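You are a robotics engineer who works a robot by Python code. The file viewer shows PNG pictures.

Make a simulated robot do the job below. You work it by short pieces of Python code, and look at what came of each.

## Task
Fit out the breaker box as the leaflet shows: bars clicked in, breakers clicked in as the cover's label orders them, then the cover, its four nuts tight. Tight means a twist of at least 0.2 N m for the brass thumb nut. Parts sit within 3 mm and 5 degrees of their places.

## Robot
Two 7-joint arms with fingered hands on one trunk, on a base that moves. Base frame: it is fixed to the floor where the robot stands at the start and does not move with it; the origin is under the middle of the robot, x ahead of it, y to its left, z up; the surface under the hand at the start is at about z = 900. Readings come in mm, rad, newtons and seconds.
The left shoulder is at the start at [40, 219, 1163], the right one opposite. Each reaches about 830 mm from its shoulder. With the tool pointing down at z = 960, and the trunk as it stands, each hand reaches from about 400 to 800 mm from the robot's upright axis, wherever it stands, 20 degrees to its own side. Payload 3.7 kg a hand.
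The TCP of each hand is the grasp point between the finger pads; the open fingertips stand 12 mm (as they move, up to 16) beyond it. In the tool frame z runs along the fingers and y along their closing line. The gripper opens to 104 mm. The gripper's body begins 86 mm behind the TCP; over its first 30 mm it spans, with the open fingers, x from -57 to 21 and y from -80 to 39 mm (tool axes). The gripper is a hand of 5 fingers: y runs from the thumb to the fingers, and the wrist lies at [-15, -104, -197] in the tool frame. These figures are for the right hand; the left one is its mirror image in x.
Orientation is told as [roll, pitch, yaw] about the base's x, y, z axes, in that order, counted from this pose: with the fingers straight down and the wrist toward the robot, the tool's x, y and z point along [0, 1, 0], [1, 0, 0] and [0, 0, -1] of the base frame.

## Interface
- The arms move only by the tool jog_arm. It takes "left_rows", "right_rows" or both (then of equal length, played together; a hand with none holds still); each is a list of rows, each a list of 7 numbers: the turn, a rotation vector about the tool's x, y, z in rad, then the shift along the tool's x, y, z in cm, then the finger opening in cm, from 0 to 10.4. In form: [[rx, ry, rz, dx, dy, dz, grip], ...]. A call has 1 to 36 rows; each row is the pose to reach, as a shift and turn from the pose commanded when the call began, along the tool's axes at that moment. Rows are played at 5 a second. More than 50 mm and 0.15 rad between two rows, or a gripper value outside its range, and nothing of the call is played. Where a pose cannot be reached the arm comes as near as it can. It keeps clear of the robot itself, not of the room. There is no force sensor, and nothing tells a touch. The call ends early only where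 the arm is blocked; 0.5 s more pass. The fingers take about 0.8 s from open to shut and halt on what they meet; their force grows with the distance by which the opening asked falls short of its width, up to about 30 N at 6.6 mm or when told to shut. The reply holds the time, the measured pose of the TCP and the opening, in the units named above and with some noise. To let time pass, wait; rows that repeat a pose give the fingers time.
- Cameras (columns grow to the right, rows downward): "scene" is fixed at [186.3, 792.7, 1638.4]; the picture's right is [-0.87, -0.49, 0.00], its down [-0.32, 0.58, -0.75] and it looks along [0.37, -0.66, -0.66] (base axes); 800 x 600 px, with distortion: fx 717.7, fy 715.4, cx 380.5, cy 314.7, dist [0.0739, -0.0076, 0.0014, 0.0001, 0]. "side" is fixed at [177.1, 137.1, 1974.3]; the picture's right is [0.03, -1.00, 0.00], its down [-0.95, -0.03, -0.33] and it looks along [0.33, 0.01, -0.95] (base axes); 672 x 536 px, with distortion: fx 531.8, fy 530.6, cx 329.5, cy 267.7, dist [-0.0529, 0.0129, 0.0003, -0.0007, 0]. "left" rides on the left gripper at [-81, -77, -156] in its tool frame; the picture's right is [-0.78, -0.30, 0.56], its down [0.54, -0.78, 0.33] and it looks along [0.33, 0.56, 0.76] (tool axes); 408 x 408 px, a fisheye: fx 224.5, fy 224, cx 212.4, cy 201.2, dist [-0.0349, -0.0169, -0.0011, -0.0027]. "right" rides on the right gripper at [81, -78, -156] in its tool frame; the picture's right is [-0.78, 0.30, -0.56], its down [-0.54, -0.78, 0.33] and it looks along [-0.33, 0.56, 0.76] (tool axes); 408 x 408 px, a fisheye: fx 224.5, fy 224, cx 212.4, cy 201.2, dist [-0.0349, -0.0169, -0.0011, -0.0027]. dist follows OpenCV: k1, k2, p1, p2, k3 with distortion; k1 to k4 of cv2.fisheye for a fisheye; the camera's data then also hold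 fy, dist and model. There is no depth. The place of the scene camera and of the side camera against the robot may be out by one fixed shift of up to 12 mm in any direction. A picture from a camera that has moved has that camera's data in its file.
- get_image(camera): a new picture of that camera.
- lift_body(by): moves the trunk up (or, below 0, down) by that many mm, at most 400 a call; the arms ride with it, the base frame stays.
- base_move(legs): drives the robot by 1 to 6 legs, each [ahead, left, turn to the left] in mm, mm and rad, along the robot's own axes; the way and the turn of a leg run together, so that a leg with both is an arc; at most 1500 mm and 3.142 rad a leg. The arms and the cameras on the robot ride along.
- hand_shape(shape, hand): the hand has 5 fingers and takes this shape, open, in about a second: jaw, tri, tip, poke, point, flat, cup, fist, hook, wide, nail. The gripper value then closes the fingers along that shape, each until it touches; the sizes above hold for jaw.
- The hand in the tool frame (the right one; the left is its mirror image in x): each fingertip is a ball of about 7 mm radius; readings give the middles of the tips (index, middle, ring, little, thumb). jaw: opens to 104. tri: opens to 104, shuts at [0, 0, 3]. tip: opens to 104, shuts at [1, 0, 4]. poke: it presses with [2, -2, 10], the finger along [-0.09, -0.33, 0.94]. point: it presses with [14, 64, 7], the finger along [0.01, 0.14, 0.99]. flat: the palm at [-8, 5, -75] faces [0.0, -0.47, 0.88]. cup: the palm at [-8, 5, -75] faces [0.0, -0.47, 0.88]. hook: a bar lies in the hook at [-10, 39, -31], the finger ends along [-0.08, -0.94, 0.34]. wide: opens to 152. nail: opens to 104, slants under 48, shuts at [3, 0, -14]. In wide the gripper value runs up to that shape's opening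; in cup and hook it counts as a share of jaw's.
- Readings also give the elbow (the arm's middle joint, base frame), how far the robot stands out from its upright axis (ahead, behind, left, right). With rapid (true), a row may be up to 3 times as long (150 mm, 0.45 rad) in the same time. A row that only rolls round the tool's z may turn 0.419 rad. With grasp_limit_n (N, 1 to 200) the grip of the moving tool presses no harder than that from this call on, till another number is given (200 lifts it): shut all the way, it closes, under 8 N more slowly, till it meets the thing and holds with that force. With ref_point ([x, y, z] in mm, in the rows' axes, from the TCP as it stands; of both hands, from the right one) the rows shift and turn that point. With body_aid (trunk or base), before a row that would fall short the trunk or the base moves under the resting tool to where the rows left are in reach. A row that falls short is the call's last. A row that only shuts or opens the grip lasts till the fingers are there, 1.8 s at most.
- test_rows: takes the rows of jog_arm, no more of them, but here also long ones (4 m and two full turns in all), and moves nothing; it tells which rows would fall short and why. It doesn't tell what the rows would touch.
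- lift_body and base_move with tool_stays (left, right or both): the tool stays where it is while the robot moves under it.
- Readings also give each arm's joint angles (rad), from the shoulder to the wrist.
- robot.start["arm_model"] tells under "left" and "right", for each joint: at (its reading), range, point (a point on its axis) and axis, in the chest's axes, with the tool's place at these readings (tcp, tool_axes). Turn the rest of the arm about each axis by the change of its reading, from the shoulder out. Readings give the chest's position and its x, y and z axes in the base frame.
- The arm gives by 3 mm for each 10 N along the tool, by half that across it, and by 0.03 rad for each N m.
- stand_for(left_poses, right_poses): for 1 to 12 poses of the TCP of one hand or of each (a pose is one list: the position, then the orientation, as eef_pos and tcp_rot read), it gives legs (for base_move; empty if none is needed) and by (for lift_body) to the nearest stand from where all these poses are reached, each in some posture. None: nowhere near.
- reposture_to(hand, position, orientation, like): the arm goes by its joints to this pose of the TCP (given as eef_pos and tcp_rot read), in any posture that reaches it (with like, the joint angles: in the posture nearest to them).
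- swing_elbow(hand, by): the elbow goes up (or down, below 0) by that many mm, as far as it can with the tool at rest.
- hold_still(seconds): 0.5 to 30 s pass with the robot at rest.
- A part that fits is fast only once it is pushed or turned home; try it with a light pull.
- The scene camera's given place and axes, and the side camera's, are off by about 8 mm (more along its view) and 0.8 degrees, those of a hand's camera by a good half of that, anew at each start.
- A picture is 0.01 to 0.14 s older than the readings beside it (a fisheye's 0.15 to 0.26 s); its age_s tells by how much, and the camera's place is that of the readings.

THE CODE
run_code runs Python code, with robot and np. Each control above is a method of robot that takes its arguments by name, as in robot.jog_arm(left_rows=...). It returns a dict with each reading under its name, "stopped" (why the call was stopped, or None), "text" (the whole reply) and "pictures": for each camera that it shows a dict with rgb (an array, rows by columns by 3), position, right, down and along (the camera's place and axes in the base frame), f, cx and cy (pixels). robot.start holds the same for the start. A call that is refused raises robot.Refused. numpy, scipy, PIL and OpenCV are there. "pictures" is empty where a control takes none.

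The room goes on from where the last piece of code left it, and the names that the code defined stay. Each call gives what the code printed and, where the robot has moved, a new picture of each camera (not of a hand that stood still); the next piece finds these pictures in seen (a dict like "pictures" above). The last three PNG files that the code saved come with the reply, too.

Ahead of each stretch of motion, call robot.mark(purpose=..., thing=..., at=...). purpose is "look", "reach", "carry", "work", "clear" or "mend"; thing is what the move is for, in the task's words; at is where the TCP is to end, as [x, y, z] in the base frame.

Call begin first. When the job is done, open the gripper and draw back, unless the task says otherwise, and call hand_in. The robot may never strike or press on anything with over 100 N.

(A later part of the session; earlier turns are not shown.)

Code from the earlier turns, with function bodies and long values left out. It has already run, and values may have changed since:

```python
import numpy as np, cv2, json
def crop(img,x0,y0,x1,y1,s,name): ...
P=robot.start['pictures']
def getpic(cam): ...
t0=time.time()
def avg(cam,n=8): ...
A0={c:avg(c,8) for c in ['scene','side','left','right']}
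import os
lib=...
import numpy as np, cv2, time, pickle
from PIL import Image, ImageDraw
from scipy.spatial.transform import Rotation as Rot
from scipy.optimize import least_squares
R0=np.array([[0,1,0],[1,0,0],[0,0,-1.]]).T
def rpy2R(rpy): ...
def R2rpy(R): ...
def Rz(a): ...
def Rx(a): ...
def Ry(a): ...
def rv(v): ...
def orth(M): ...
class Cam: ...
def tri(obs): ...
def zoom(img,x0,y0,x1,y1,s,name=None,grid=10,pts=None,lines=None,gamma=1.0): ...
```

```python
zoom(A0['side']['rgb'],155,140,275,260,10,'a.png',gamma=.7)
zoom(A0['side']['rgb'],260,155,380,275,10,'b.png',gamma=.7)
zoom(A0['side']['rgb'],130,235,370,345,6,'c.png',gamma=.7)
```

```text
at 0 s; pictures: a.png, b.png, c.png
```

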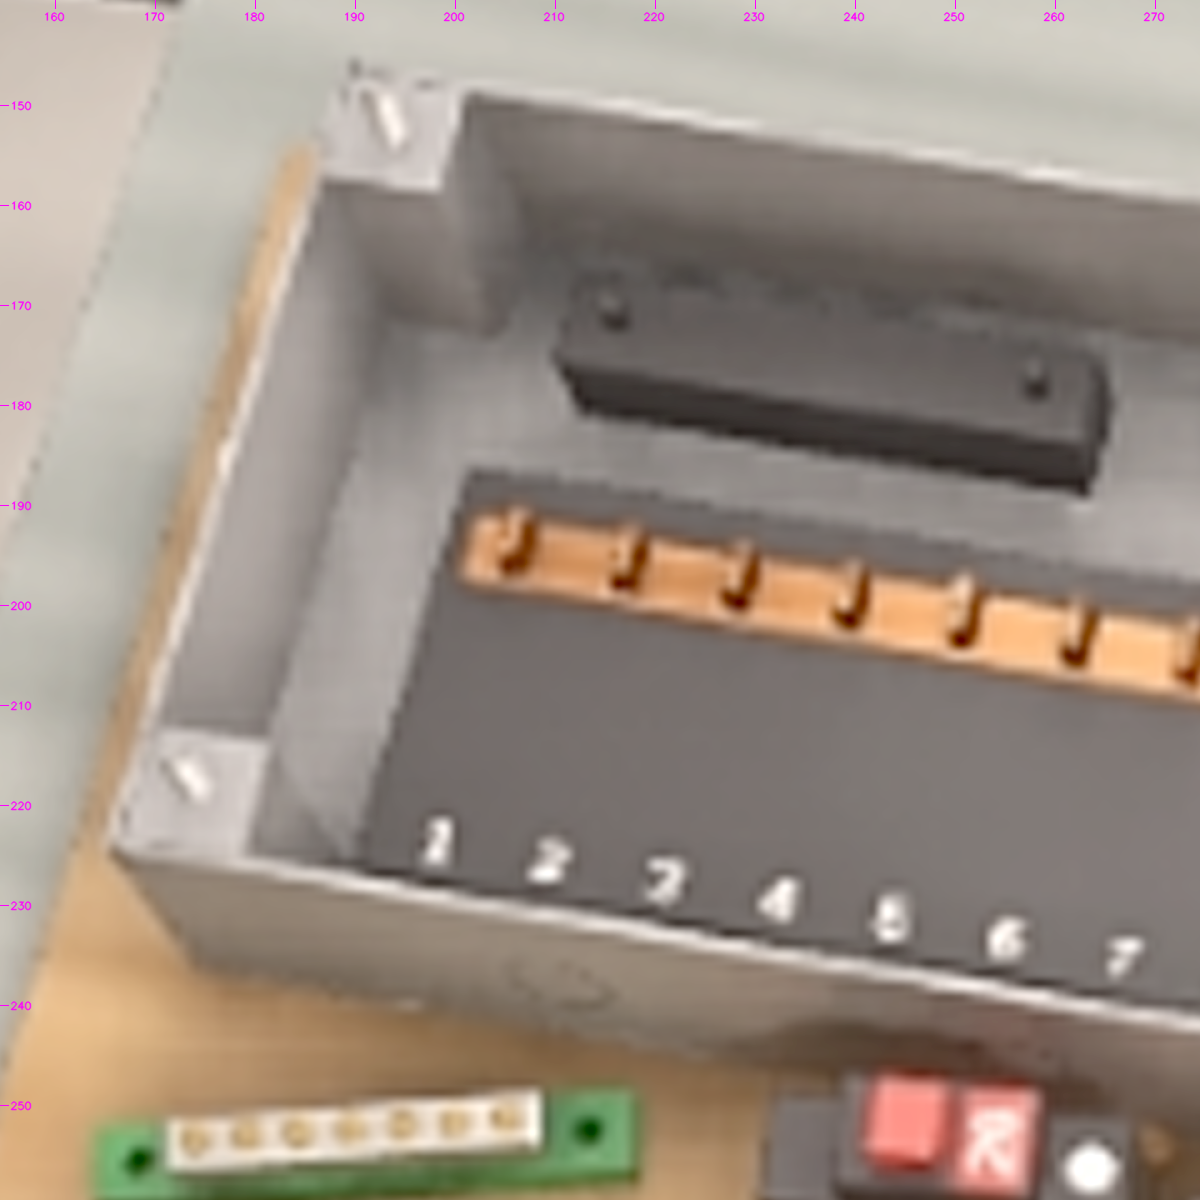

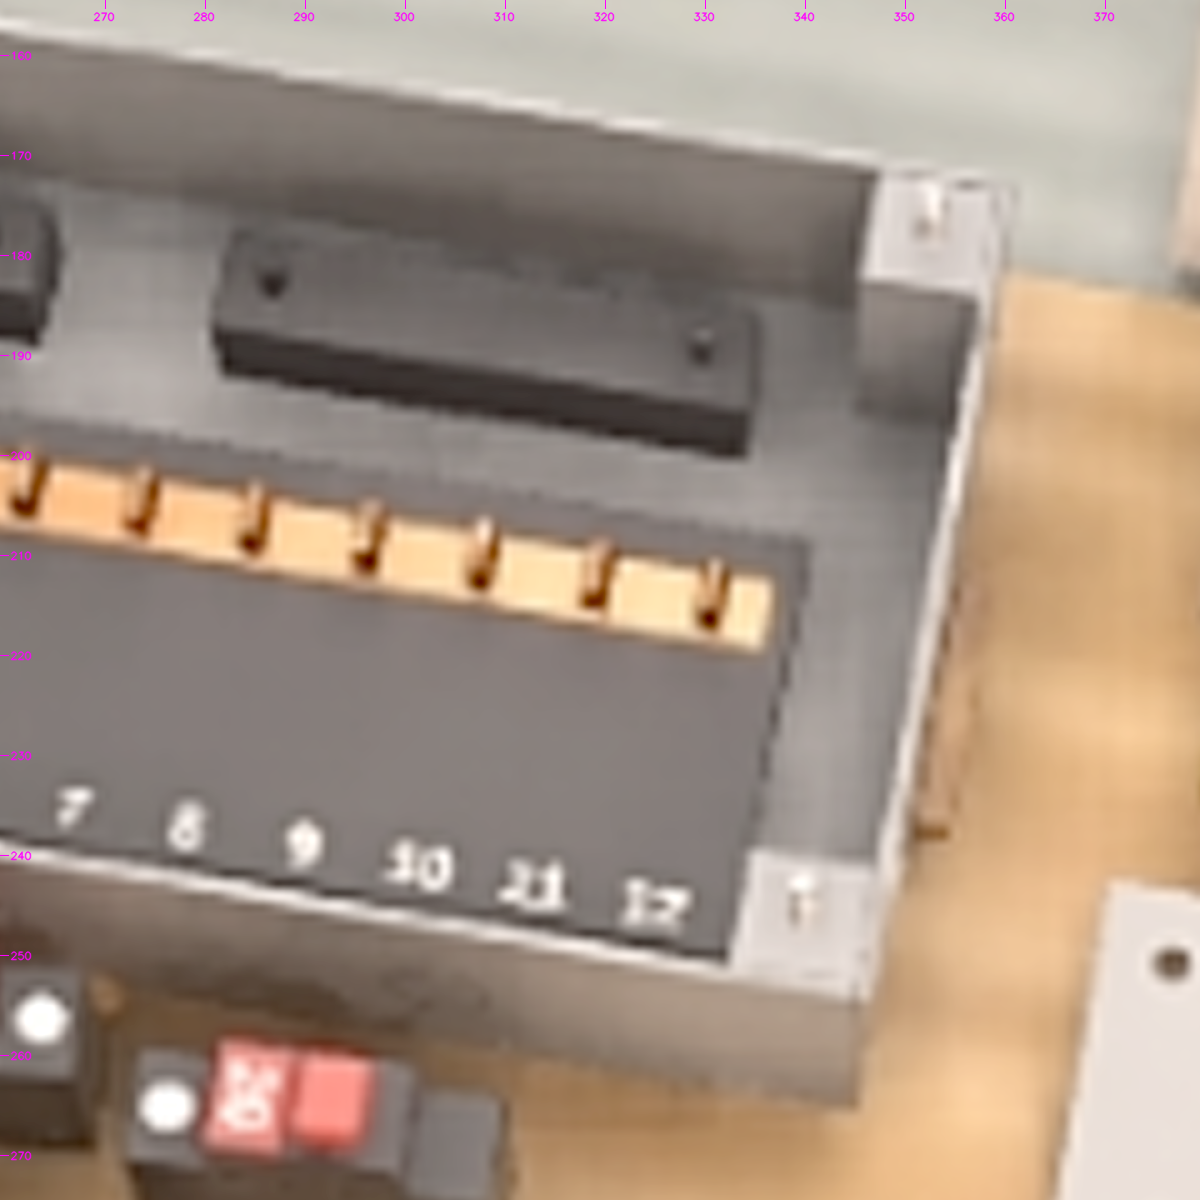

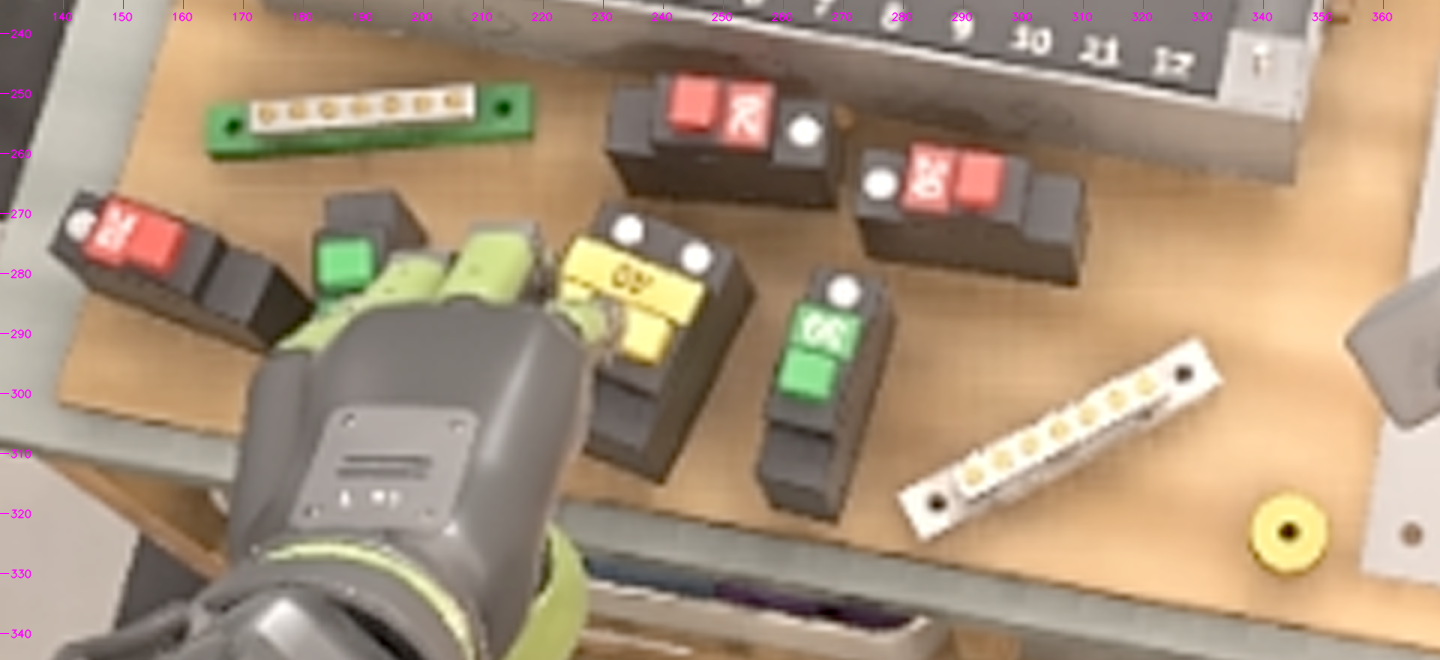

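```python
zoom(A0['side']['rgb'],350,180,580,370,6,'a.png',gamma=.7)
zoom(A0['scene']['rgb'],320,145,500,305,7,'b.png',gamma=.7)
zoom(A0['scene']['rgb'],370,180,630,400,5,'c.png',gamma=.7)
```

```text
at 0 s; pictures: a.png, b.png, c.png
```

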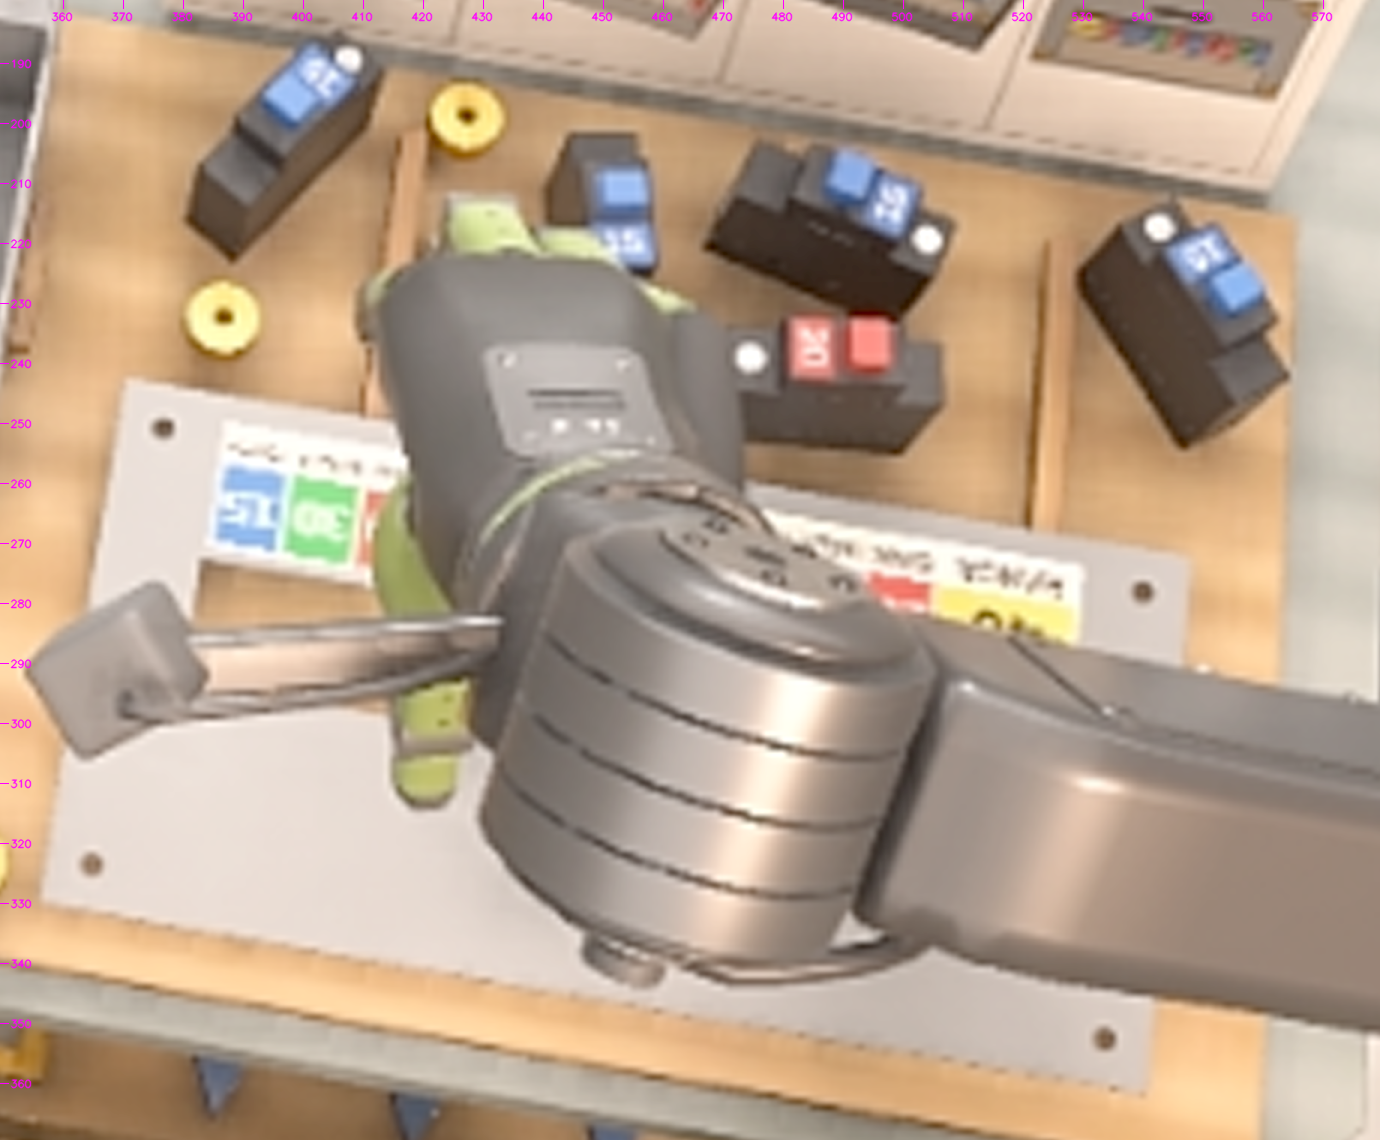

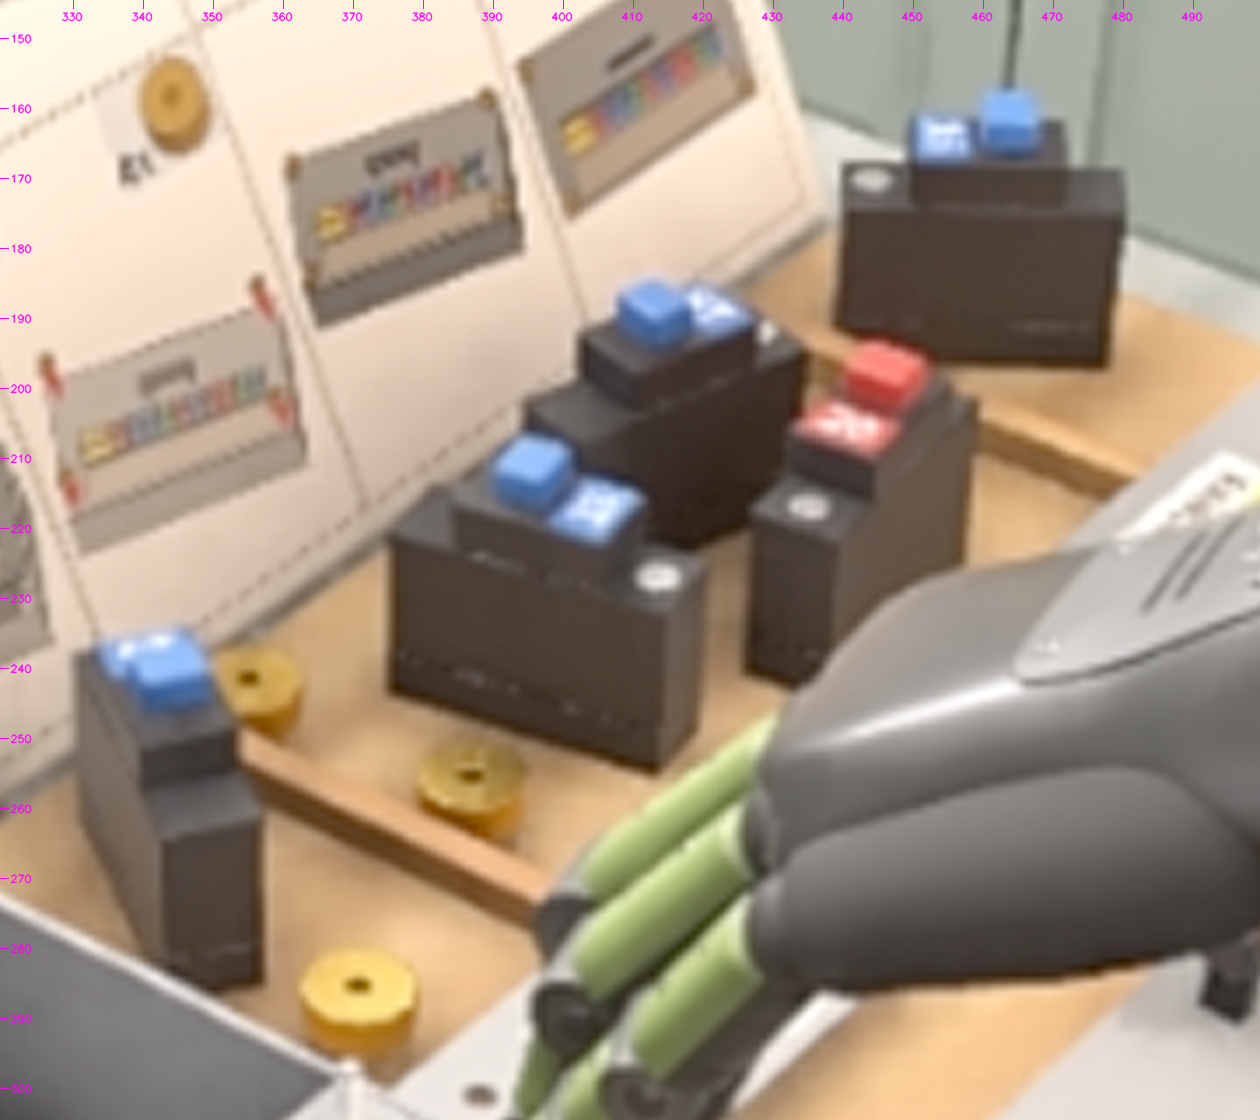

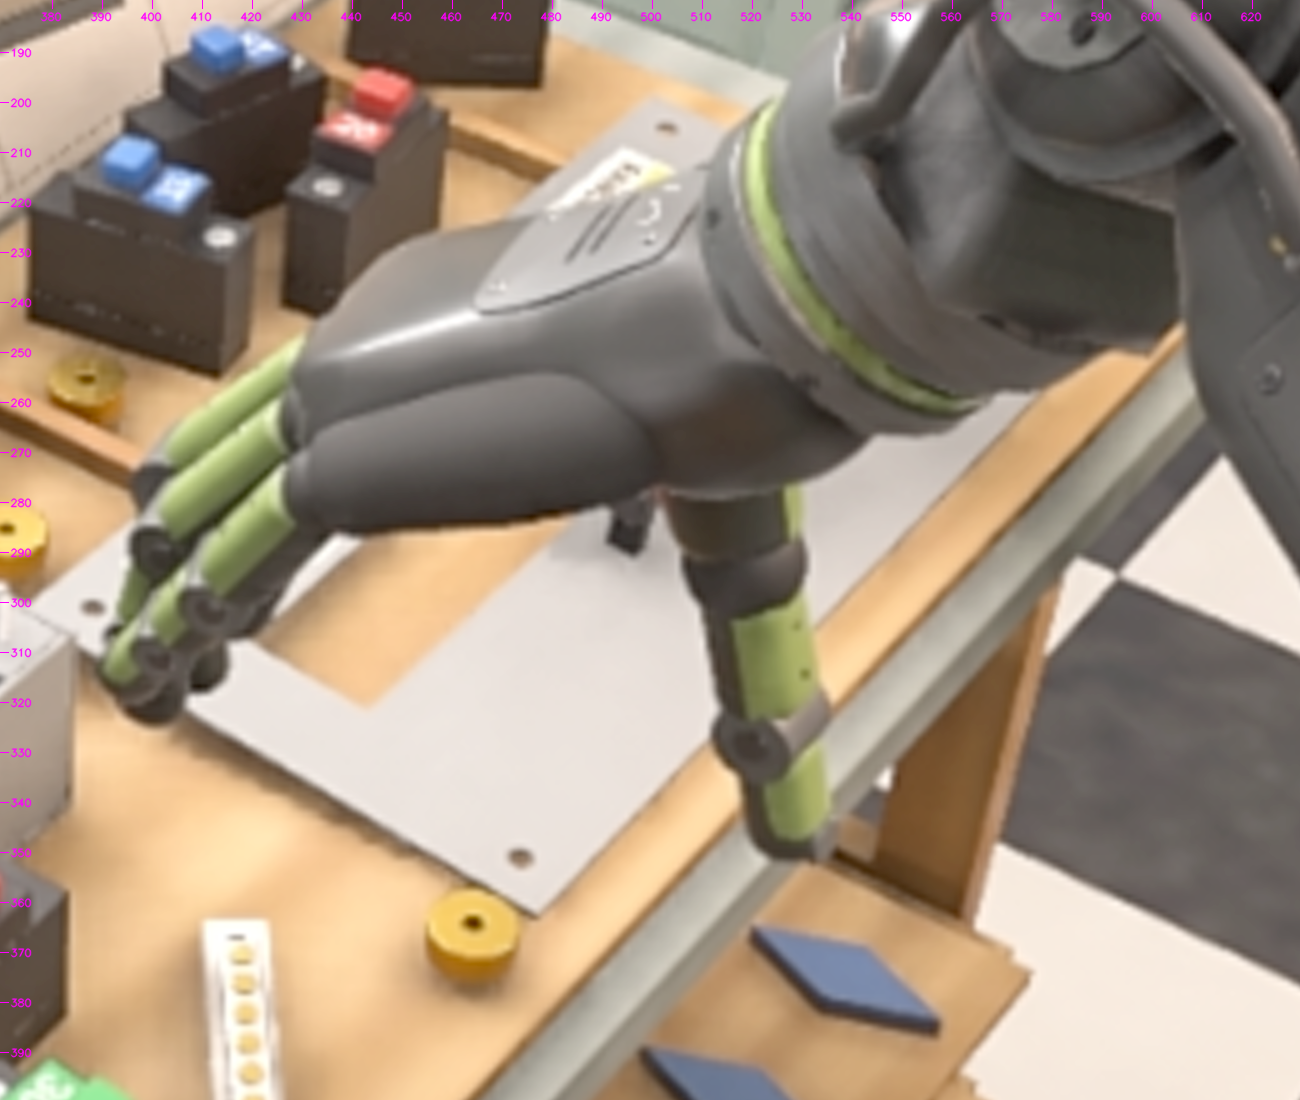

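```python
def zc(x0,y0,s): return lambda u,v:np.array([x0+(u+.5)/s-.5,y0+(v+.5)/s-.5])
O={c:{} for c in ['scene','side','left','right']}
z=zc(370,180,5); O['scene'].update(n1=z(473,922),cNL=z(520,857),cFL=z(92,607),cFR=z(667,128))
z=zc(320,145,7); O['scene'].update(n2=z(358,985),n3=z(471,775),n4=z(248,678),sB2=z(658,577),sR4=z(808,506),sB4=z(872,180))
z=zc(190,340,5); O['scene'].update(sR1=z(191,1090),sG1=z(670,825),sR3=z(780,213),gh0=z(131,957),gh1=z(352,634),wh0=z(1157,406))
for i,p in enumerate([(161,876),(188,838),(214,799),(240,762),(265,725),(290,690),(315,654)]): O['scene']['gg%d'%i]=z(*p)
for i,p in enumerate([(1156,335),(1153,303),(1151,273),(1149,243),(1146,213),(1144,183),(1142,154)]): O['scene']['wg%d'%i]=z(*p)
z=zc(130,235,6); O['side'].update(gh0=z(233,125),gh1=z(503,107),sR2=z(804,131),sR3=z(880,184),sYa=z(628,229),sYb=z(696,257),sG2=z(844,291),wh0=z(937,502),wh1=z(1183,373),n1=z(1288,531),cNL=z(1411,534))
for i,p in enumerate([(267,113),(298,111),(330,109),(361,107),(392,105),(423,103),(455,101)]): O['side']['gg%d'%i]=z(*p)
for i,p in enumerate([(974,475),(1002,460),(1031,445),(1060,430),(1088,415),(1117,399),(1146,384)]): O['side']['wg%d'%i]=z(*p)
z=zc(350,180,6); O['side'].update(n2=z(223,317),n4=z(466,116),cFL=z(164,427),cFR=z(1143,591),cNR=z(1105,1039),sB1=z(347,58),sB3=z(927,239),sR4=z(749,357),sB4=z(1158,226))
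z=zc(70,130,5); O['right'].update(n1=z(68,600),n2=z(434,343),n3=z(581,406),n4=z(636,318),cFL=z(356,386),cNL=z(150,652),cNR=z(736,1035),wh1=z(58,446),sB2=z(682,476),sR4=z(740,551),sB3=z(852,538))
z=zc(150,0,4.5); O['left'].update(n1=z(922,818),n2=z(807,455),n3=z(888,377),n4=z(826,322),cFL=z(828,516),cNL=z(987,773),wh1=z(792,772),wh0=z(694,952),sR2=z(461,777),sR3=z(526,772),sG1=z(279,1094),sB2=z(961,319),sR4=z(1023,308),gh1=z(300,901))
# box corners
z=zc(60,330,6); O['scene'].update(bNLt=z(702,905),bNLb=z(757,1117),bFLt=z(73,432),pNL=z(712,733),pFL=z(279,411),cu0n=z(577,710),cu0f=z(525,669),k0a=z(467,512),k0b=z(890,201))
z=zc(200,220,6); O['scene'].update(bNRt=z(1111,525),pNR=z(943,527),pFR=z(537,314),cu1n=z(712,605),k1a=z(186,760),k1b=z(534,513))
z=zc(155,140,10); O['side'].update(bNLt=z(110,848),pNL=z(269,738),pFL=z(441,191),cu0n=z(459,579),cu0f=z(474,514),k0a=z(553,357),k0b=z(1091,447))
z=zc(260,155,10); O['side'].update(bNRt=z(866,1002),pNR=z(751,847),pFR=z(862,276),cu1n=z(765,651),k1a=z(212,322),k1b=z(751,414))
C0={c:Cam(A0[c]) for c in O}
names=sorted({k for c in O for k in O[c]})
for n in names:
    ob=[(C0[c],O[c][n]) for c in O if n in O[c]]
    if len(ob)>1:
        X,r=tri(ob); print(n,[c for c in O if n in O[c]],X,np.round(r,1))
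```

```text
bNLt ['scene', 'side'] [610.6  486.47 978.28] [ 1.3  0.7 -0.6 -2.8]
bNRt ['scene', 'side'] [555.25 114.46 971.89] [ 1.5  0.8 -0.3 -2.4]
cFL ['scene', 'side', 'left', 'right'] [585.64  41.27 916.32] [ 3.6  0.9  2.7 -1.7 -1.5  3.9  1.3 -5.6]
cFR ['scene', 'side'] [ 533.97 -297.03  917.61] [ 1.7  0.8 -0.2 -2.2]
cNL ['scene', 'side', 'left', 'right'] [428.1   65.72 903.88] [ 4.8  0.6  2.7 -1.3 -2.3  2.8  1.9 -6.8]
cNR ['side', 'right'] [ 360.03 -251.67  956.78] [-0.7  1.6  1.5 -1.7]
cu0f ['scene', 'side'] [715.67 434.64 925.67] [ 1.3  0.8 -0.6 -2.7]
cu0n ['scene', 'side'] [700.38 436.64 923.83] [ 1.3  0.8 -0.6 -2.6]
cu1n ['scene', 'side'] [656.33 136.8  919.58] [ 1.6  0.9 -0.4 -2.6]
gg0 ['scene', 'side'] [565.09 475.96 931.56] [ 1.4  0.8 -0.5 -2.9]
gg1 ['scene', 'side'] [566.15 465.16 931.27] [ 1.4  0.8 -0.5 -2.9]
gg2 ['scene', 'side'] [567.48 454.06 931.04] [ 1.4  0.8 -0.5 -3. ]
gg3 ['scene', 'side'] [568.51 443.21 930.91] [ 1.4  0.8 -0.5 -3. ]
gg4 ['scene', 'side'] [569.63 432.35 930.97] [ 1.5  0.8 -0.5 -3. ]
gg5 ['scene', 'side'] [570.67 421.54 930.67] [ 1.5  0.8 -0.5 -3. ]
gg6 ['scene', 'side'] [571.79 410.36 930.52] [ 1.5  0.8 -0.5 -3. ]
gh0 ['scene', 'side'] [563.59 490.75 921.16] [ 1.3  0.7 -0.5 -2.7]
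gh1 ['scene', 'side', 'left'] [575.21 394.1  917.54] [ 1.1  0.5  0.6 -3.1 -0.5  1.6]
k0a ['scene', 'side'] [744.99 416.59 940.56] [ 0.9  0.6 -0.5 -1.8]
k0b ['scene', 'side'] [730.9  297.94 934.5 ] [ 1.5  0.9 -0.6 -2.7]
k1a ['scene', 'side'] [722.33 259.19 938.27] [ 1.2  0.7 -0.5 -2.1]
k1b ['scene', 'side'] [706.14 141.1  932.58] [ 1.4  0.8 -0.4 -2.2]
n1 ['scene', 'side', 'left', 'right'] [425.66 108.21 915.  ] [ 4.5  0.9  2.7 -1.4 -1.8  2.4  1.9 -6.4]
n2 ['scene', 'side', 'left', 'right'] [629.43  19.25 914.75] [ 3.4  0.9  2.9 -1.7 -1.3  3.7  0.6 -5.6]
n3 ['scene', 'left', 'right'] [654.86 -77.09 903.23] [ 2.1  0.7 -0.2  3.1  3.3 -4.5]
n4 ['scene', 'side', 'left', 'right'] [711.88 -71.28 915.48] [ 3.3  0.9  2.9 -1.5 -1.8  3.5 -0.1 -5.4]
pFL ['scene', 'side'] [765.52 435.32 978.98] [ 1.3  0.8 -0.7 -2.6]
pFR ['scene', 'side'] [716.56 118.32 976.66] [ 1.3  0.8 -0.4 -2.1]
pNL ['scene', 'side'] [634.98 456.14 978.99] [ 1.1  0.7 -0.5 -2.4]
pNR ['scene', 'side'] [587.02 138.54 975.96] [ 1.6  0.8 -0.4 -2.5]
sB2 ['scene', 'left', 'right'] [ 632.9  -132.58  936.09] [ 2.3  0.4 -0.3  3.6  3.2 -4.6]
sB3 ['side', 'right'] [ 634.36 -217.87  964.13] [ 1.6  2.9 -0.1 -4.3]
sB4 ['scene', 'side'] [ 657.87 -301.88  953.16] [ 1.4  0.8 -0.3 -1.8]
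sG1 ['scene', 'left'] [465.15 422.03 954.17] [-0.1 -0.1  0.2  0.3]
sR2 ['side', 'left'] [538.39 274.6  982.26] [ 1.7  0.  -1.4  1. ]
sR3 ['scene', 'side', 'left'] [537.49 252.18 954.29] [ 1.5  0.4  1.5 -3.4 -1.4  2.2]
sR4 ['scene', 'side', 'left', 'right'] [ 602.14 -158.26  952.72] [ 4.1  0.   2.4 -1.1 -1.6  4.  -0.6 -6.4]
wg0 ['scene', 'side'] [442.41 220.98 927.52] [ 1.7  0.8 -0.3 -3. ]
wg1 ['scene', 'side'] [447.87 211.77 927.94] [ 1.8  0.9 -0.3 -3. ]
wg2 ['scene', 'side'] [453.3  202.21 927.55] [ 1.7  0.8 -0.3 -2.9]
wg3 ['scene', 'side'] [458.74 192.62 927.31] [ 1.7  0.8 -0.3 -2.9]
wg4 ['scene', 'side'] [464.28 183.34 927.48] [ 1.7  0.8 -0.3 -2.9]
wg5 ['scene', 'side'] [469.88 173.66 927.55] [ 1.7  0.8 -0.3 -2.8]
wg6 ['scene', 'side'] [475.39 163.97 927.41] [ 1.6  0.8 -0.3 -2.7]
wh0 ['scene', 'side', 'left'] [436.88 230.12 912.11] [ 1.7  0.7  1.8 -3.1 -1.8  1.4]
wh1 ['side', 'left', 'right'] [466.17 145.31 943.78] [ 2.6  1.5  0.9  1.1 -0.7 -4. ]
at 0 s; pictures: none, as the robot has not moved
```

```python
groups={'n':lambda n:n[0]=='n','c':lambda n:n in('cFL','cFR','cNL','cNR'),'s':lambda n:n[0]=='s','g':lambda n:n[1:2]=='g','h':lambda n:n[1:2]=='h','rim':lambda n:n[0]=='p' or n in('bNLt','bNRt','bFLt'),'cu':lambda n:n[:2]=='cu','k':lambda n:n[0]=='k'}
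def grp(n):
    for g,f in groups.items():
        if f(n): return g
cams=['scene','side','left','right']
def corr(p,d):
    c=Cam(p); return Cam(p,c.pos+c.R@d[:3],c.R@rv(d[3:]))
use=[n for n in names if grp(n)]
gl=list(groups)
zi={'n':915,'c':908,'s':955,'g':928,'h':917,'rim':977,'cu':922,'k':935}
def unpack(x):
    D={c:x[6*i:6*i+6]*[1,1,1,1e-3,1e-3,1e-3] for i,c in enumerate(cams)}
    Z=dict(zip(gl,x[24:24+len(gl)])); xy=x[24+len(gl)+3:].reshape(-1,2); sh=x[24+len(gl):24+len(gl)+3]
    return D,Z,{n:np.r_[xy[i],Z[grp(n)]] for i,n in enumerate(use)},sh
def res(x):
    D,Z,Pt,sh=unpack(x); r=[]
    for c in cams:
        cc=corr(A0[c],D[c]); ns=[n for n in O[c] if n in Pt]
        r.append(((cc.proj(np.array([Pt[n] for n in ns]))-np.array([O[c][n] for n in ns]))/0.25).ravel())
        if c in('scene','side'):
            r.append((D[c][:3]-C0[c].R.T@sh)/[4.5,4.5,8]); r.append(D[c][3:]/0.009)
        else:
            r.append(D[c][:3]/[2.7,2.7,4]); r.append(D[c][3:]/0.005)
    r.append(sh/5)
    return np.concatenate(r)
x0=np.r_[np.zeros(24),[zi[g] for g in gl],np.zeros(3)]
for n in use:
    c=[c for c in cams if n in O[c]][0]; x0=np.r_[x0,C0[c].onz(O[c][n],zi[grp(n)])[:2]]
s=least_squares(res,x0,loss='soft_l1',f_scale=2)
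D,Z,Pt,sh=unpack(s.x)
cov=np.linalg.inv(s.jac.T@s.jac); sd=np.sqrt(np.diag(cov))
for i,c in enumerate(cams): print(c,s.x[6*i:6*i+6],sd[6*i:6*i+6])
print(Z,sd[24:24+len(gl)],sh,sd[-4:])
C={c:corr(A0[c],D[c]) for c in cams}
for n in use: print(n,Pt[n],{c:np.round(C[c].proj(Pt[n])-O[c][n],1).tolist() for c in cams if n in O[c]})
```

```text
scene [  2.96 -11.38  -3.31  -3.97  14.03  -2.23] [3.98 3.62 6.2  1.77 3.05 2.57]
side [ 5.79 -2.46 -5.1  -5.04  2.74  9.35] [3.85 4.23 6.09 3.73 3.13 3.14]
left [ 4.94  2.76  0.34 -4.92 -0.43  1.18] [3.06 2.52 2.82 3.49 3.43 2.79]
right [-0.39 -6.36 -1.28  1.16  6.41 -2.55] [2.37 3.23 2.79 3.56 4.7  3.18]
{'n': np.float64(929.8161617491447), 'c': np.float64(928.7999922455624), 's': np.float64(964.6095804995351), 'g': np.float64(936.7757876270687), 'h': np.float64(926.2510061522877), 'rim': np.float64(982.9046023909544), 'cu': np.float64(928.1257458688342), 'k': np.float64(941.4751161756014)} [5.27 5.34 4.98 5.2  5.29 4.84 5.29 5.19] [ 0.47 -4.63  5.36] [3.14 2.89 3.36 2.97]
bFLt [789.03 445.88 982.9 ] {'scene': [-0.0, 0.0]}
bNLt [603.14 474.6  982.9 ] {'scene': [-0.0, -0.0], 'side': [-0.0, 0.0]}
bNRt [542.76 105.76 982.9 ] {'scene': [0.1, -0.6], 'side': [-0.5, 0.1]}
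cFL [573.25  38.08 928.8 ] {'scene': [-0.3, 0.7], 'side': [0.2, -0.1], 'left': [0.0, 0.4], 'right': [0.5, 0.3]}
cFR [ 517.96 -303.35  928.8 ] {'scene': [-0.1, 0.5], 'side': [0.3, 0.0]}
cNL [415.43  66.33 928.8 ] {'scene': [1.5, -3.4], 'side': [-0.8, -0.0], 'left': [0.0, -0.5], 'right': [-0.6, -0.4]}
cNR [ 360.86 -272.86  928.8 ] {'side': [-0.1, -0.1], 'right': [0.1, 0.2]}
cu0f [708.16 421.36 928.13] {'scene': [0.0, 0.3], 'side': [0.3, -0.1]}
cu0n [691.84 424.01 928.13] {'scene': [0.0, -0.0], 'side': [-0.1, 0.0]}
cu1n [643.77 126.28 928.13] {'scene': [0.2, -0.1], 'side': [-0.3, -0.2]}
gg0 [556.85 464.54 936.78] {'scene': [0.0, -0.0], 'side': [-0.0, -0.0]}
gg1 [557.71 453.78 936.78] {'scene': [0.0, -0.0], 'side': [-0.1, 0.0]}
gg2 [558.86 442.72 936.78] {'scene': [0.1, -0.0], 'side': [-0.1, -0.1]}
gg3 [559.76 431.89 936.78] {'scene': [0.1, -0.0], 'side': [-0.1, -0.1]}
gg4 [560.83 420.99 936.78] {'scene': [0.1, 0.0], 'side': [-0.1, -0.1]}
gg5 [561.67 410.25 936.78] {'scene': [0.1, -0.0], 'side': [-0.1, -0.1]}
gg6 [562.65 399.11 936.78] {'scene': [0.1, -0.0], 'side': [-0.2, -0.1]}
gh0 [555.36 479.34 926.25] {'scene': [-0.1, -0.1], 'side': [0.0, 0.3]}
gh1 [563.92 384.49 926.25] {'scene': [-0.0, 0.1], 'side': [-0.1, 0.2], 'left': [0.1, -0.3]}
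k0a [738.48 402.32 941.48] {'scene': [-0.3, 0.1], 'side': [1.0, 0.5]}
k0b [719.8  286.16 941.48] {'scene': [0.2, -0.2], 'side': [-0.6, -0.2]}
k1a [713.34 245.62 941.48] {'scene': [-0.2, 0.3], 'side': [0.7, 0.2]}
k1b [693.21 130.49 941.48] {'scene': [0.1, -0.5], 'side': [-0.4, 0.1]}
n1 [415.48 105.91 929.82] {'scene': [-0.1, 0.2], 'side': [0.1, 0.0], 'left': [0.1, 0.0], 'right': [0.1, -0.0]}
n2 [614.96  17.05 929.82] {'scene': [0.1, 0.0], 'side': [0.0, -0.1], 'left': [0.1, -0.1], 'right': [-0.1, -0.1]}
n3 [630.48 -65.38 929.82] {'scene': [-0.0, -0.1], 'left': [-0.0, -0.0], 'right': [-0.1, 0.1]}
n4 [695.92 -73.24 929.82] {'scene': [0.2, 0.1], 'side': [0.1, -0.0], 'left': [-0.3, -0.2], 'right': [-0.1, -0.0]}
pFL [757.51 422.18 982.9 ] {'scene': [0.1, -0.1], 'side': [-0.2, -0.2]}
pFR [705.19 106.46 982.9 ] {'scene': [-0.1, 0.1], 'side': [0.2, 0.1]}
pNL [627.62 443.83 982.9 ] {'scene': [-0.2, 0.0], 'side': [0.3, 0.3]}
pNR [576.11 127.62 982.9 ] {'scene': [-0.0, 0.4], 'side': [0.3, -0.1]}
sB1 [700.63 -25.   964.61] {'side': [-0.0, 0.0]}
sB2 [ 607.62 -116.    964.61] {'scene': [0.0, -0.3], 'left': [-0.2, 0.0], 'right': [-0.2, 0.1]}
sB3 [ 633.76 -225.63  964.61] {'side': [-0.1, 0.3], 'right': [0.5, -0.3]}
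sB4 [ 640.97 -308.32  964.61] {'scene': [-0.0, -0.1], 'side': [-0.0, 0.1]}
sG1 [452.87 413.57 964.61] {'scene': [-0.1, -0.1], 'left': [0.0, 0.3]}
sG2 [486.73 255.44 964.61] {'side': [-0.0, 0.0]}
sR1 [505.49 513.95 964.61] {'scene': [0.0, 0.0]}
sR2 [543.02 272.11 964.61] {'side': [-0.1, 0.1], 'left': [-0.0, -0.1]}
sR3 [525.01 244.93 964.61] {'scene': [0.0, 0.5], 'side': [0.2, -0.2], 'left': [0.1, -0.1]}
sR4 [ 589.35 -160.25  964.61] {'scene': [-0.1, -0.1], 'side': [0.1, -0.2], 'left': [0.3, 0.4], 'right': [-0.2, 0.0]}
sYa [507.24 329.11 964.61] {'side': [-0.0, 0.0]}
sYb [497.77 305.58 964.61] {'side': [-0.0, 0.0]}
wg0 [431.37 211.71 936.78] {'scene': [-0.0, 0.0], 'side': [0.1, -0.0]}
wg1 [436.86 202.29 936.78] {'scene': [0.0, 0.2], 'side': [0.2, -0.1]}
wg2 [442.1  192.9  936.78] {'scene': [-0.0, 0.1], 'side': [0.1, -0.0]}
wg3 [447.39 183.4  936.78] {'scene': [-0.0, 0.0], 'side': [0.0, 0.0]}
wg4 [452.89 174.03 936.78] {'scene': [0.0, 0.1], 'side': [0.1, -0.0]}
wg5 [458.42 164.31 936.78] {'scene': [-0.1, 0.1], 'side': [0.1, 0.1]}
wg6 [463.81 154.68 936.78] {'scene': [-0.1, 0.0], 'side': [0.1, 0.1]}
wh0 [424.33 224.6  926.25] {'scene': [-0.1, -0.2], 'side': [0.1, -0.0], 'left': [-0.0, 0.5]}
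wh1 [470.79 142.62 926.25] {'side': [-0.1, 0.1], 'left': [-0.2, 0.0], 'right': [0.2, 0.1]}
at 0 s; pictures: none, as the robot has not moved
```

```python
for n in ['cFL','cFR','cNL','cNR']:
    print(n,tri([(C[c],O[c][n]) for c in O if n in O[c]]))
S=C['scene']; T=C['side']
def vert(cam,uv,xy):
    r=least_squares(lambda z:cam.proj([xy[0],xy[1],z[0]])-uv,[930.]); return r.x[0],r.fun
print('board z',vert(S,O['scene']['bNLb'],Pt['bNLt']))
eu=Pt['bNRt']-Pt['bNLt']; eu/=np.linalg.norm(eu); ev=np.array([-eu[1],eu[0],0]); print(eu,ev,np.degrees(np.arctan2(ev[1],ev[0])))
ctr=(Pt['bNRt']+Pt['bFLt'])/2; print(ctr)
def tob(X): d=X-ctr; return np.array([d@eu,d@ev,X[2]])
for n in use:
    if grp(n) in('rim','cu','k'): print(n,tob(Pt[n]))
za=zc(60,330,6); zb=zc(200,220,6); sa=zc(155,140,10); sb=zc(260,155,10)
for nm,a,b in [('stab1 top far',za(567,603),sa(517,510)),('stab1 bot near',za(608,668),sa(511,575)),('stab12 top far',zb(636,568),sb(716,563)),('stab12 bot near',zb(670,627),sb(710,628)),
  ('peg0 top',za(461,422),sa(612,297)),('peg1 top',za(811,173),sa(1036,368)),('peg2 top',zb(179,686),sb(272,268)),('peg3 top',zb(464,481),sb(702,336)),
  ('peg0 bot',za(468,452),sa(617,320)),('peg3 bot',zb(466,506),sb(702,355)),
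  ('studFL top',za(163,358),sa(375,95)),('studNL top',za(689,748),sa(176,764)),('studFR top',zb(526,212),sb(934,192)),('studNR top',zb(1020,465),sb(802,882)),
  ('deck FL',za(468,661),sa(470,466)),('deck FR',zb(645,549),sb(811,539)),('blk bot',za(485,584),sa(580,411))]:
    X,r=tri([(S,a),(T,b)]); print(nm,tob(X),r)
print('digits',[tob(T.onz(sa(*p),927)) for p in [(438,843),(551,861),(664,881),(778,900),(890,919),(1007,939)]])
# breaker R1 & R3
zb=zc(190,340,5)
zs=Z['s']-1
c=[S.onz(zb(*p),zs) for p in [(132,1081),(196,1156),(494,937),(430,865)]]
print(c,[np.linalg.norm(c[i]-c[(i+1)%4]) for i in range(4)], vert(S,zb(220,1276),c[1]),vert(S,zb(505,1060),c[2]))
f=c[2]-c[1]; f/=np.linalg.norm(f); g=np.array([f[1],-f[0],0]); m=np.mean(c,0)
for nm,a in [('nose base near',(263,1096)),('nose base far',(424,982))]:
    X=S.onz(zb(*a),zs); print(nm,(X-m)@g,(X-m)@f); 
X=S.onz(zb(263,1096),zs); print(vert(S,zb(258,1066),X)); zn=vert(S,zb(258,1066),X)[0]
for nm,a in [('lab',(197,991)),('lab',(256,1062)),('lab',(316,1019)),('lab',(256,951)),('tog bot',(327,990)),('tog bot',(372,956))]:
    X=S.onz(zb(*a),zn); print(nm,(X-m)@g,(X-m)@f)
X=S.onz(zb(327,990),zn); print(vert(S,zb(324,966),X))
X=Pt['sR1'];print((X-m)@g,(X-m)@f)
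c=[S.onz(zb(*p),Z['h']) for p in [(75,986),(146,1011),(406,618),(341,593)]]
print(c,[np.linalg.norm(c[i]-c[(i+1)%4]) for i in range(4)], vert(S,zb(149,1031),c[1]))
c=[S.onz(zb(*p),Z['g']-1) for p in [(126,896),(169,912),(349,643),(310,629)]]
print(c,[np.linalg.norm(c[i]-c[(i+1)%4]) for i in range(4)])
```

```text
cFL (array([572.16,  39.06, 931.37]), array([ 0.1 , -0.03, -0.15, -0.09, -0.14,  0.21,  0.28,  0.08]))
cFR (array([ 517.38, -301.95,  930.73]), array([ 0.01,  0.  , -0.  , -0.01]))
cNL (array([417.55,  64.15, 919.2 ]), array([ 0.12, -0.09,  0.01, -0.  , -0.06,  0.33,  0.25, -0.29]))
cNR (array([ 361.17, -273.96,  926.5 ]), array([ 0.  , -0.01, -0.01,  0.01]))
board z (np.float64(914.9663729083436), array([ 0.88, -0.25]))
[-0.16 -0.99  0.  ] [ 0.99 -0.16  0.  ] -9.297199762055099
[665.89 275.82 982.9 ]
bFLt [-187.72   94.04  982.9 ]
bNLt [-186.03  -94.04  982.9 ]
bNRt [187.72 -94.04 982.9 ]
cu0f [-150.45   18.2   928.13]
cu0n [-150.43    1.67  928.13]
cu1n [151.15   2.33 928.13]
k0a [-136.56   51.2   941.48]
k0b [-18.91  51.53 941.48]
k1a [ 22.14  51.71 941.48]
k1b [139.01  50.43 941.48]
pFL [-159.24   66.77  982.9 ]
pFR [160.79  66.15 982.9 ]
pNL [-159.62  -64.91  982.9 ]
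pNR [160.77 -64.66 982.9 ]
stab1 top far [-138.44   16.01  939.76] [ 0.21  0.13 -0.1  -0.43]
stab1 bot near [-139.54    5.25  927.96] [ 0.11  0.07 -0.05 -0.22]
stab12 top far [138.51  15.25 941.62] [ 0.2   0.11 -0.06 -0.33]
stab12 bot near [139.04   5.85 927.  ] [ 0.03  0.01 -0.01 -0.04]
peg0 top [-125.97   62.73  952.8 ] [-0.09 -0.05  0.04  0.17]
peg1 top [-30.84  62.29 952.87] [-0. -0.  0.  0.]
peg2 top [ 32.38  62.37 951.91] [ 0.14  0.08 -0.06 -0.25]
peg3 top [127.12  61.84 952.89] [ 0.05  0.03 -0.02 -0.08]
peg0 bot [-126.64   62.24  944.05] [ 0.01  0.01 -0.   -0.02]
peg3 bot [127.05  61.86 944.6 ] [ 0.14  0.08 -0.05 -0.23]
studFL top [-172.2    78.19 1001.77] [ 0.35  0.23 -0.21 -0.72]
studNL top [-171.47  -78.42 1000.99] [ 0.46  0.27 -0.21 -0.95]
studFR top [ 172.8    78.82 1001.68] [ 0.14  0.08 -0.05 -0.21]
studNR top [ 172.64  -78.32 1002.19] [-0.07 -0.04  0.02  0.11]
deck FL [-155.65   30.01  927.17] [ 0.11  0.07 -0.05 -0.23]
deck FR [156.91  30.49 927.12] [ 0.01  0.01 -0.   -0.02]
blk bot [-137.39   50.82  919.19] [-0.01 -0.01  0.01  0.02]
digits [array([-138.87,  -59.87,  927.  ]), array([-113.69,  -59.65,  927.  ]), array([-88.48, -59.89, 927.  ]), array([-63.23, -59.85, 927.  ]), array([-38.49, -59.89, 927.  ]), array([-12.73, -59.96, 927.  ])]
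[array([517.85, 517.69, 963.61]), array([496.06, 524.56, 963.61]), array([471.34, 454.63, 963.61]), array([493.49, 446.72, 963.61])] [np.float64(22.844777641758817), np.float64(74.17512932649632), np.float64(23.51309897900675), np.float64(75.0281495345745)] (np.float64(915.3468413486166), array([ 0.8 , -0.19])) (np.float64(914.8131023445452), array([ 0.88, -0.11]))
nose base near 9.59628599386323 -19.638709767350687
nose base far 10.3674139213662 19.95129292354294
(np.float64(975.0224834786565), array([-0.24,  0.05]))
lab -12.967524804572474 -19.39182806443864
lab 8.695329883364149 -19.23414665463928
lab 8.805664270482177 -4.778605953124333
lab -12.638458934053588 -5.242253329621752
tog bot 4.802974874674521 0.6324327296772597
tog bot 4.510184714996274 12.048907023528747
(np.float64(983.935603005002), array([-0.27,  0.05]))
-0.8446863923398907 -30.04567947576379
[array([561.51, 490.91, 926.25]), array([543.85, 488.32, 926.25]), array([555.23, 374.24, 926.25]), array([573.53, 375.74, 926.25])] [np.float64(17.840757675896707), np.float64(114.65029808864914), np.float64(18.368809459447768), np.float64(115.78985014766015)] (np.float64(918.2615099466719), array([ 0.35, -0.08]))
[array([561.01, 471.86, 935.78]), array([550.05, 470.53, 935.78]), array([558.04, 392.19, 935.78]), array([568.63, 393.35, 935.78])] [np.float64(11.04135178007458), np.float64(78.74075611453641), np.float64(10.653702659035364), np.float64(78.87765450291651)]
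at 0 s; pictures: none, as the robot has not moved
```

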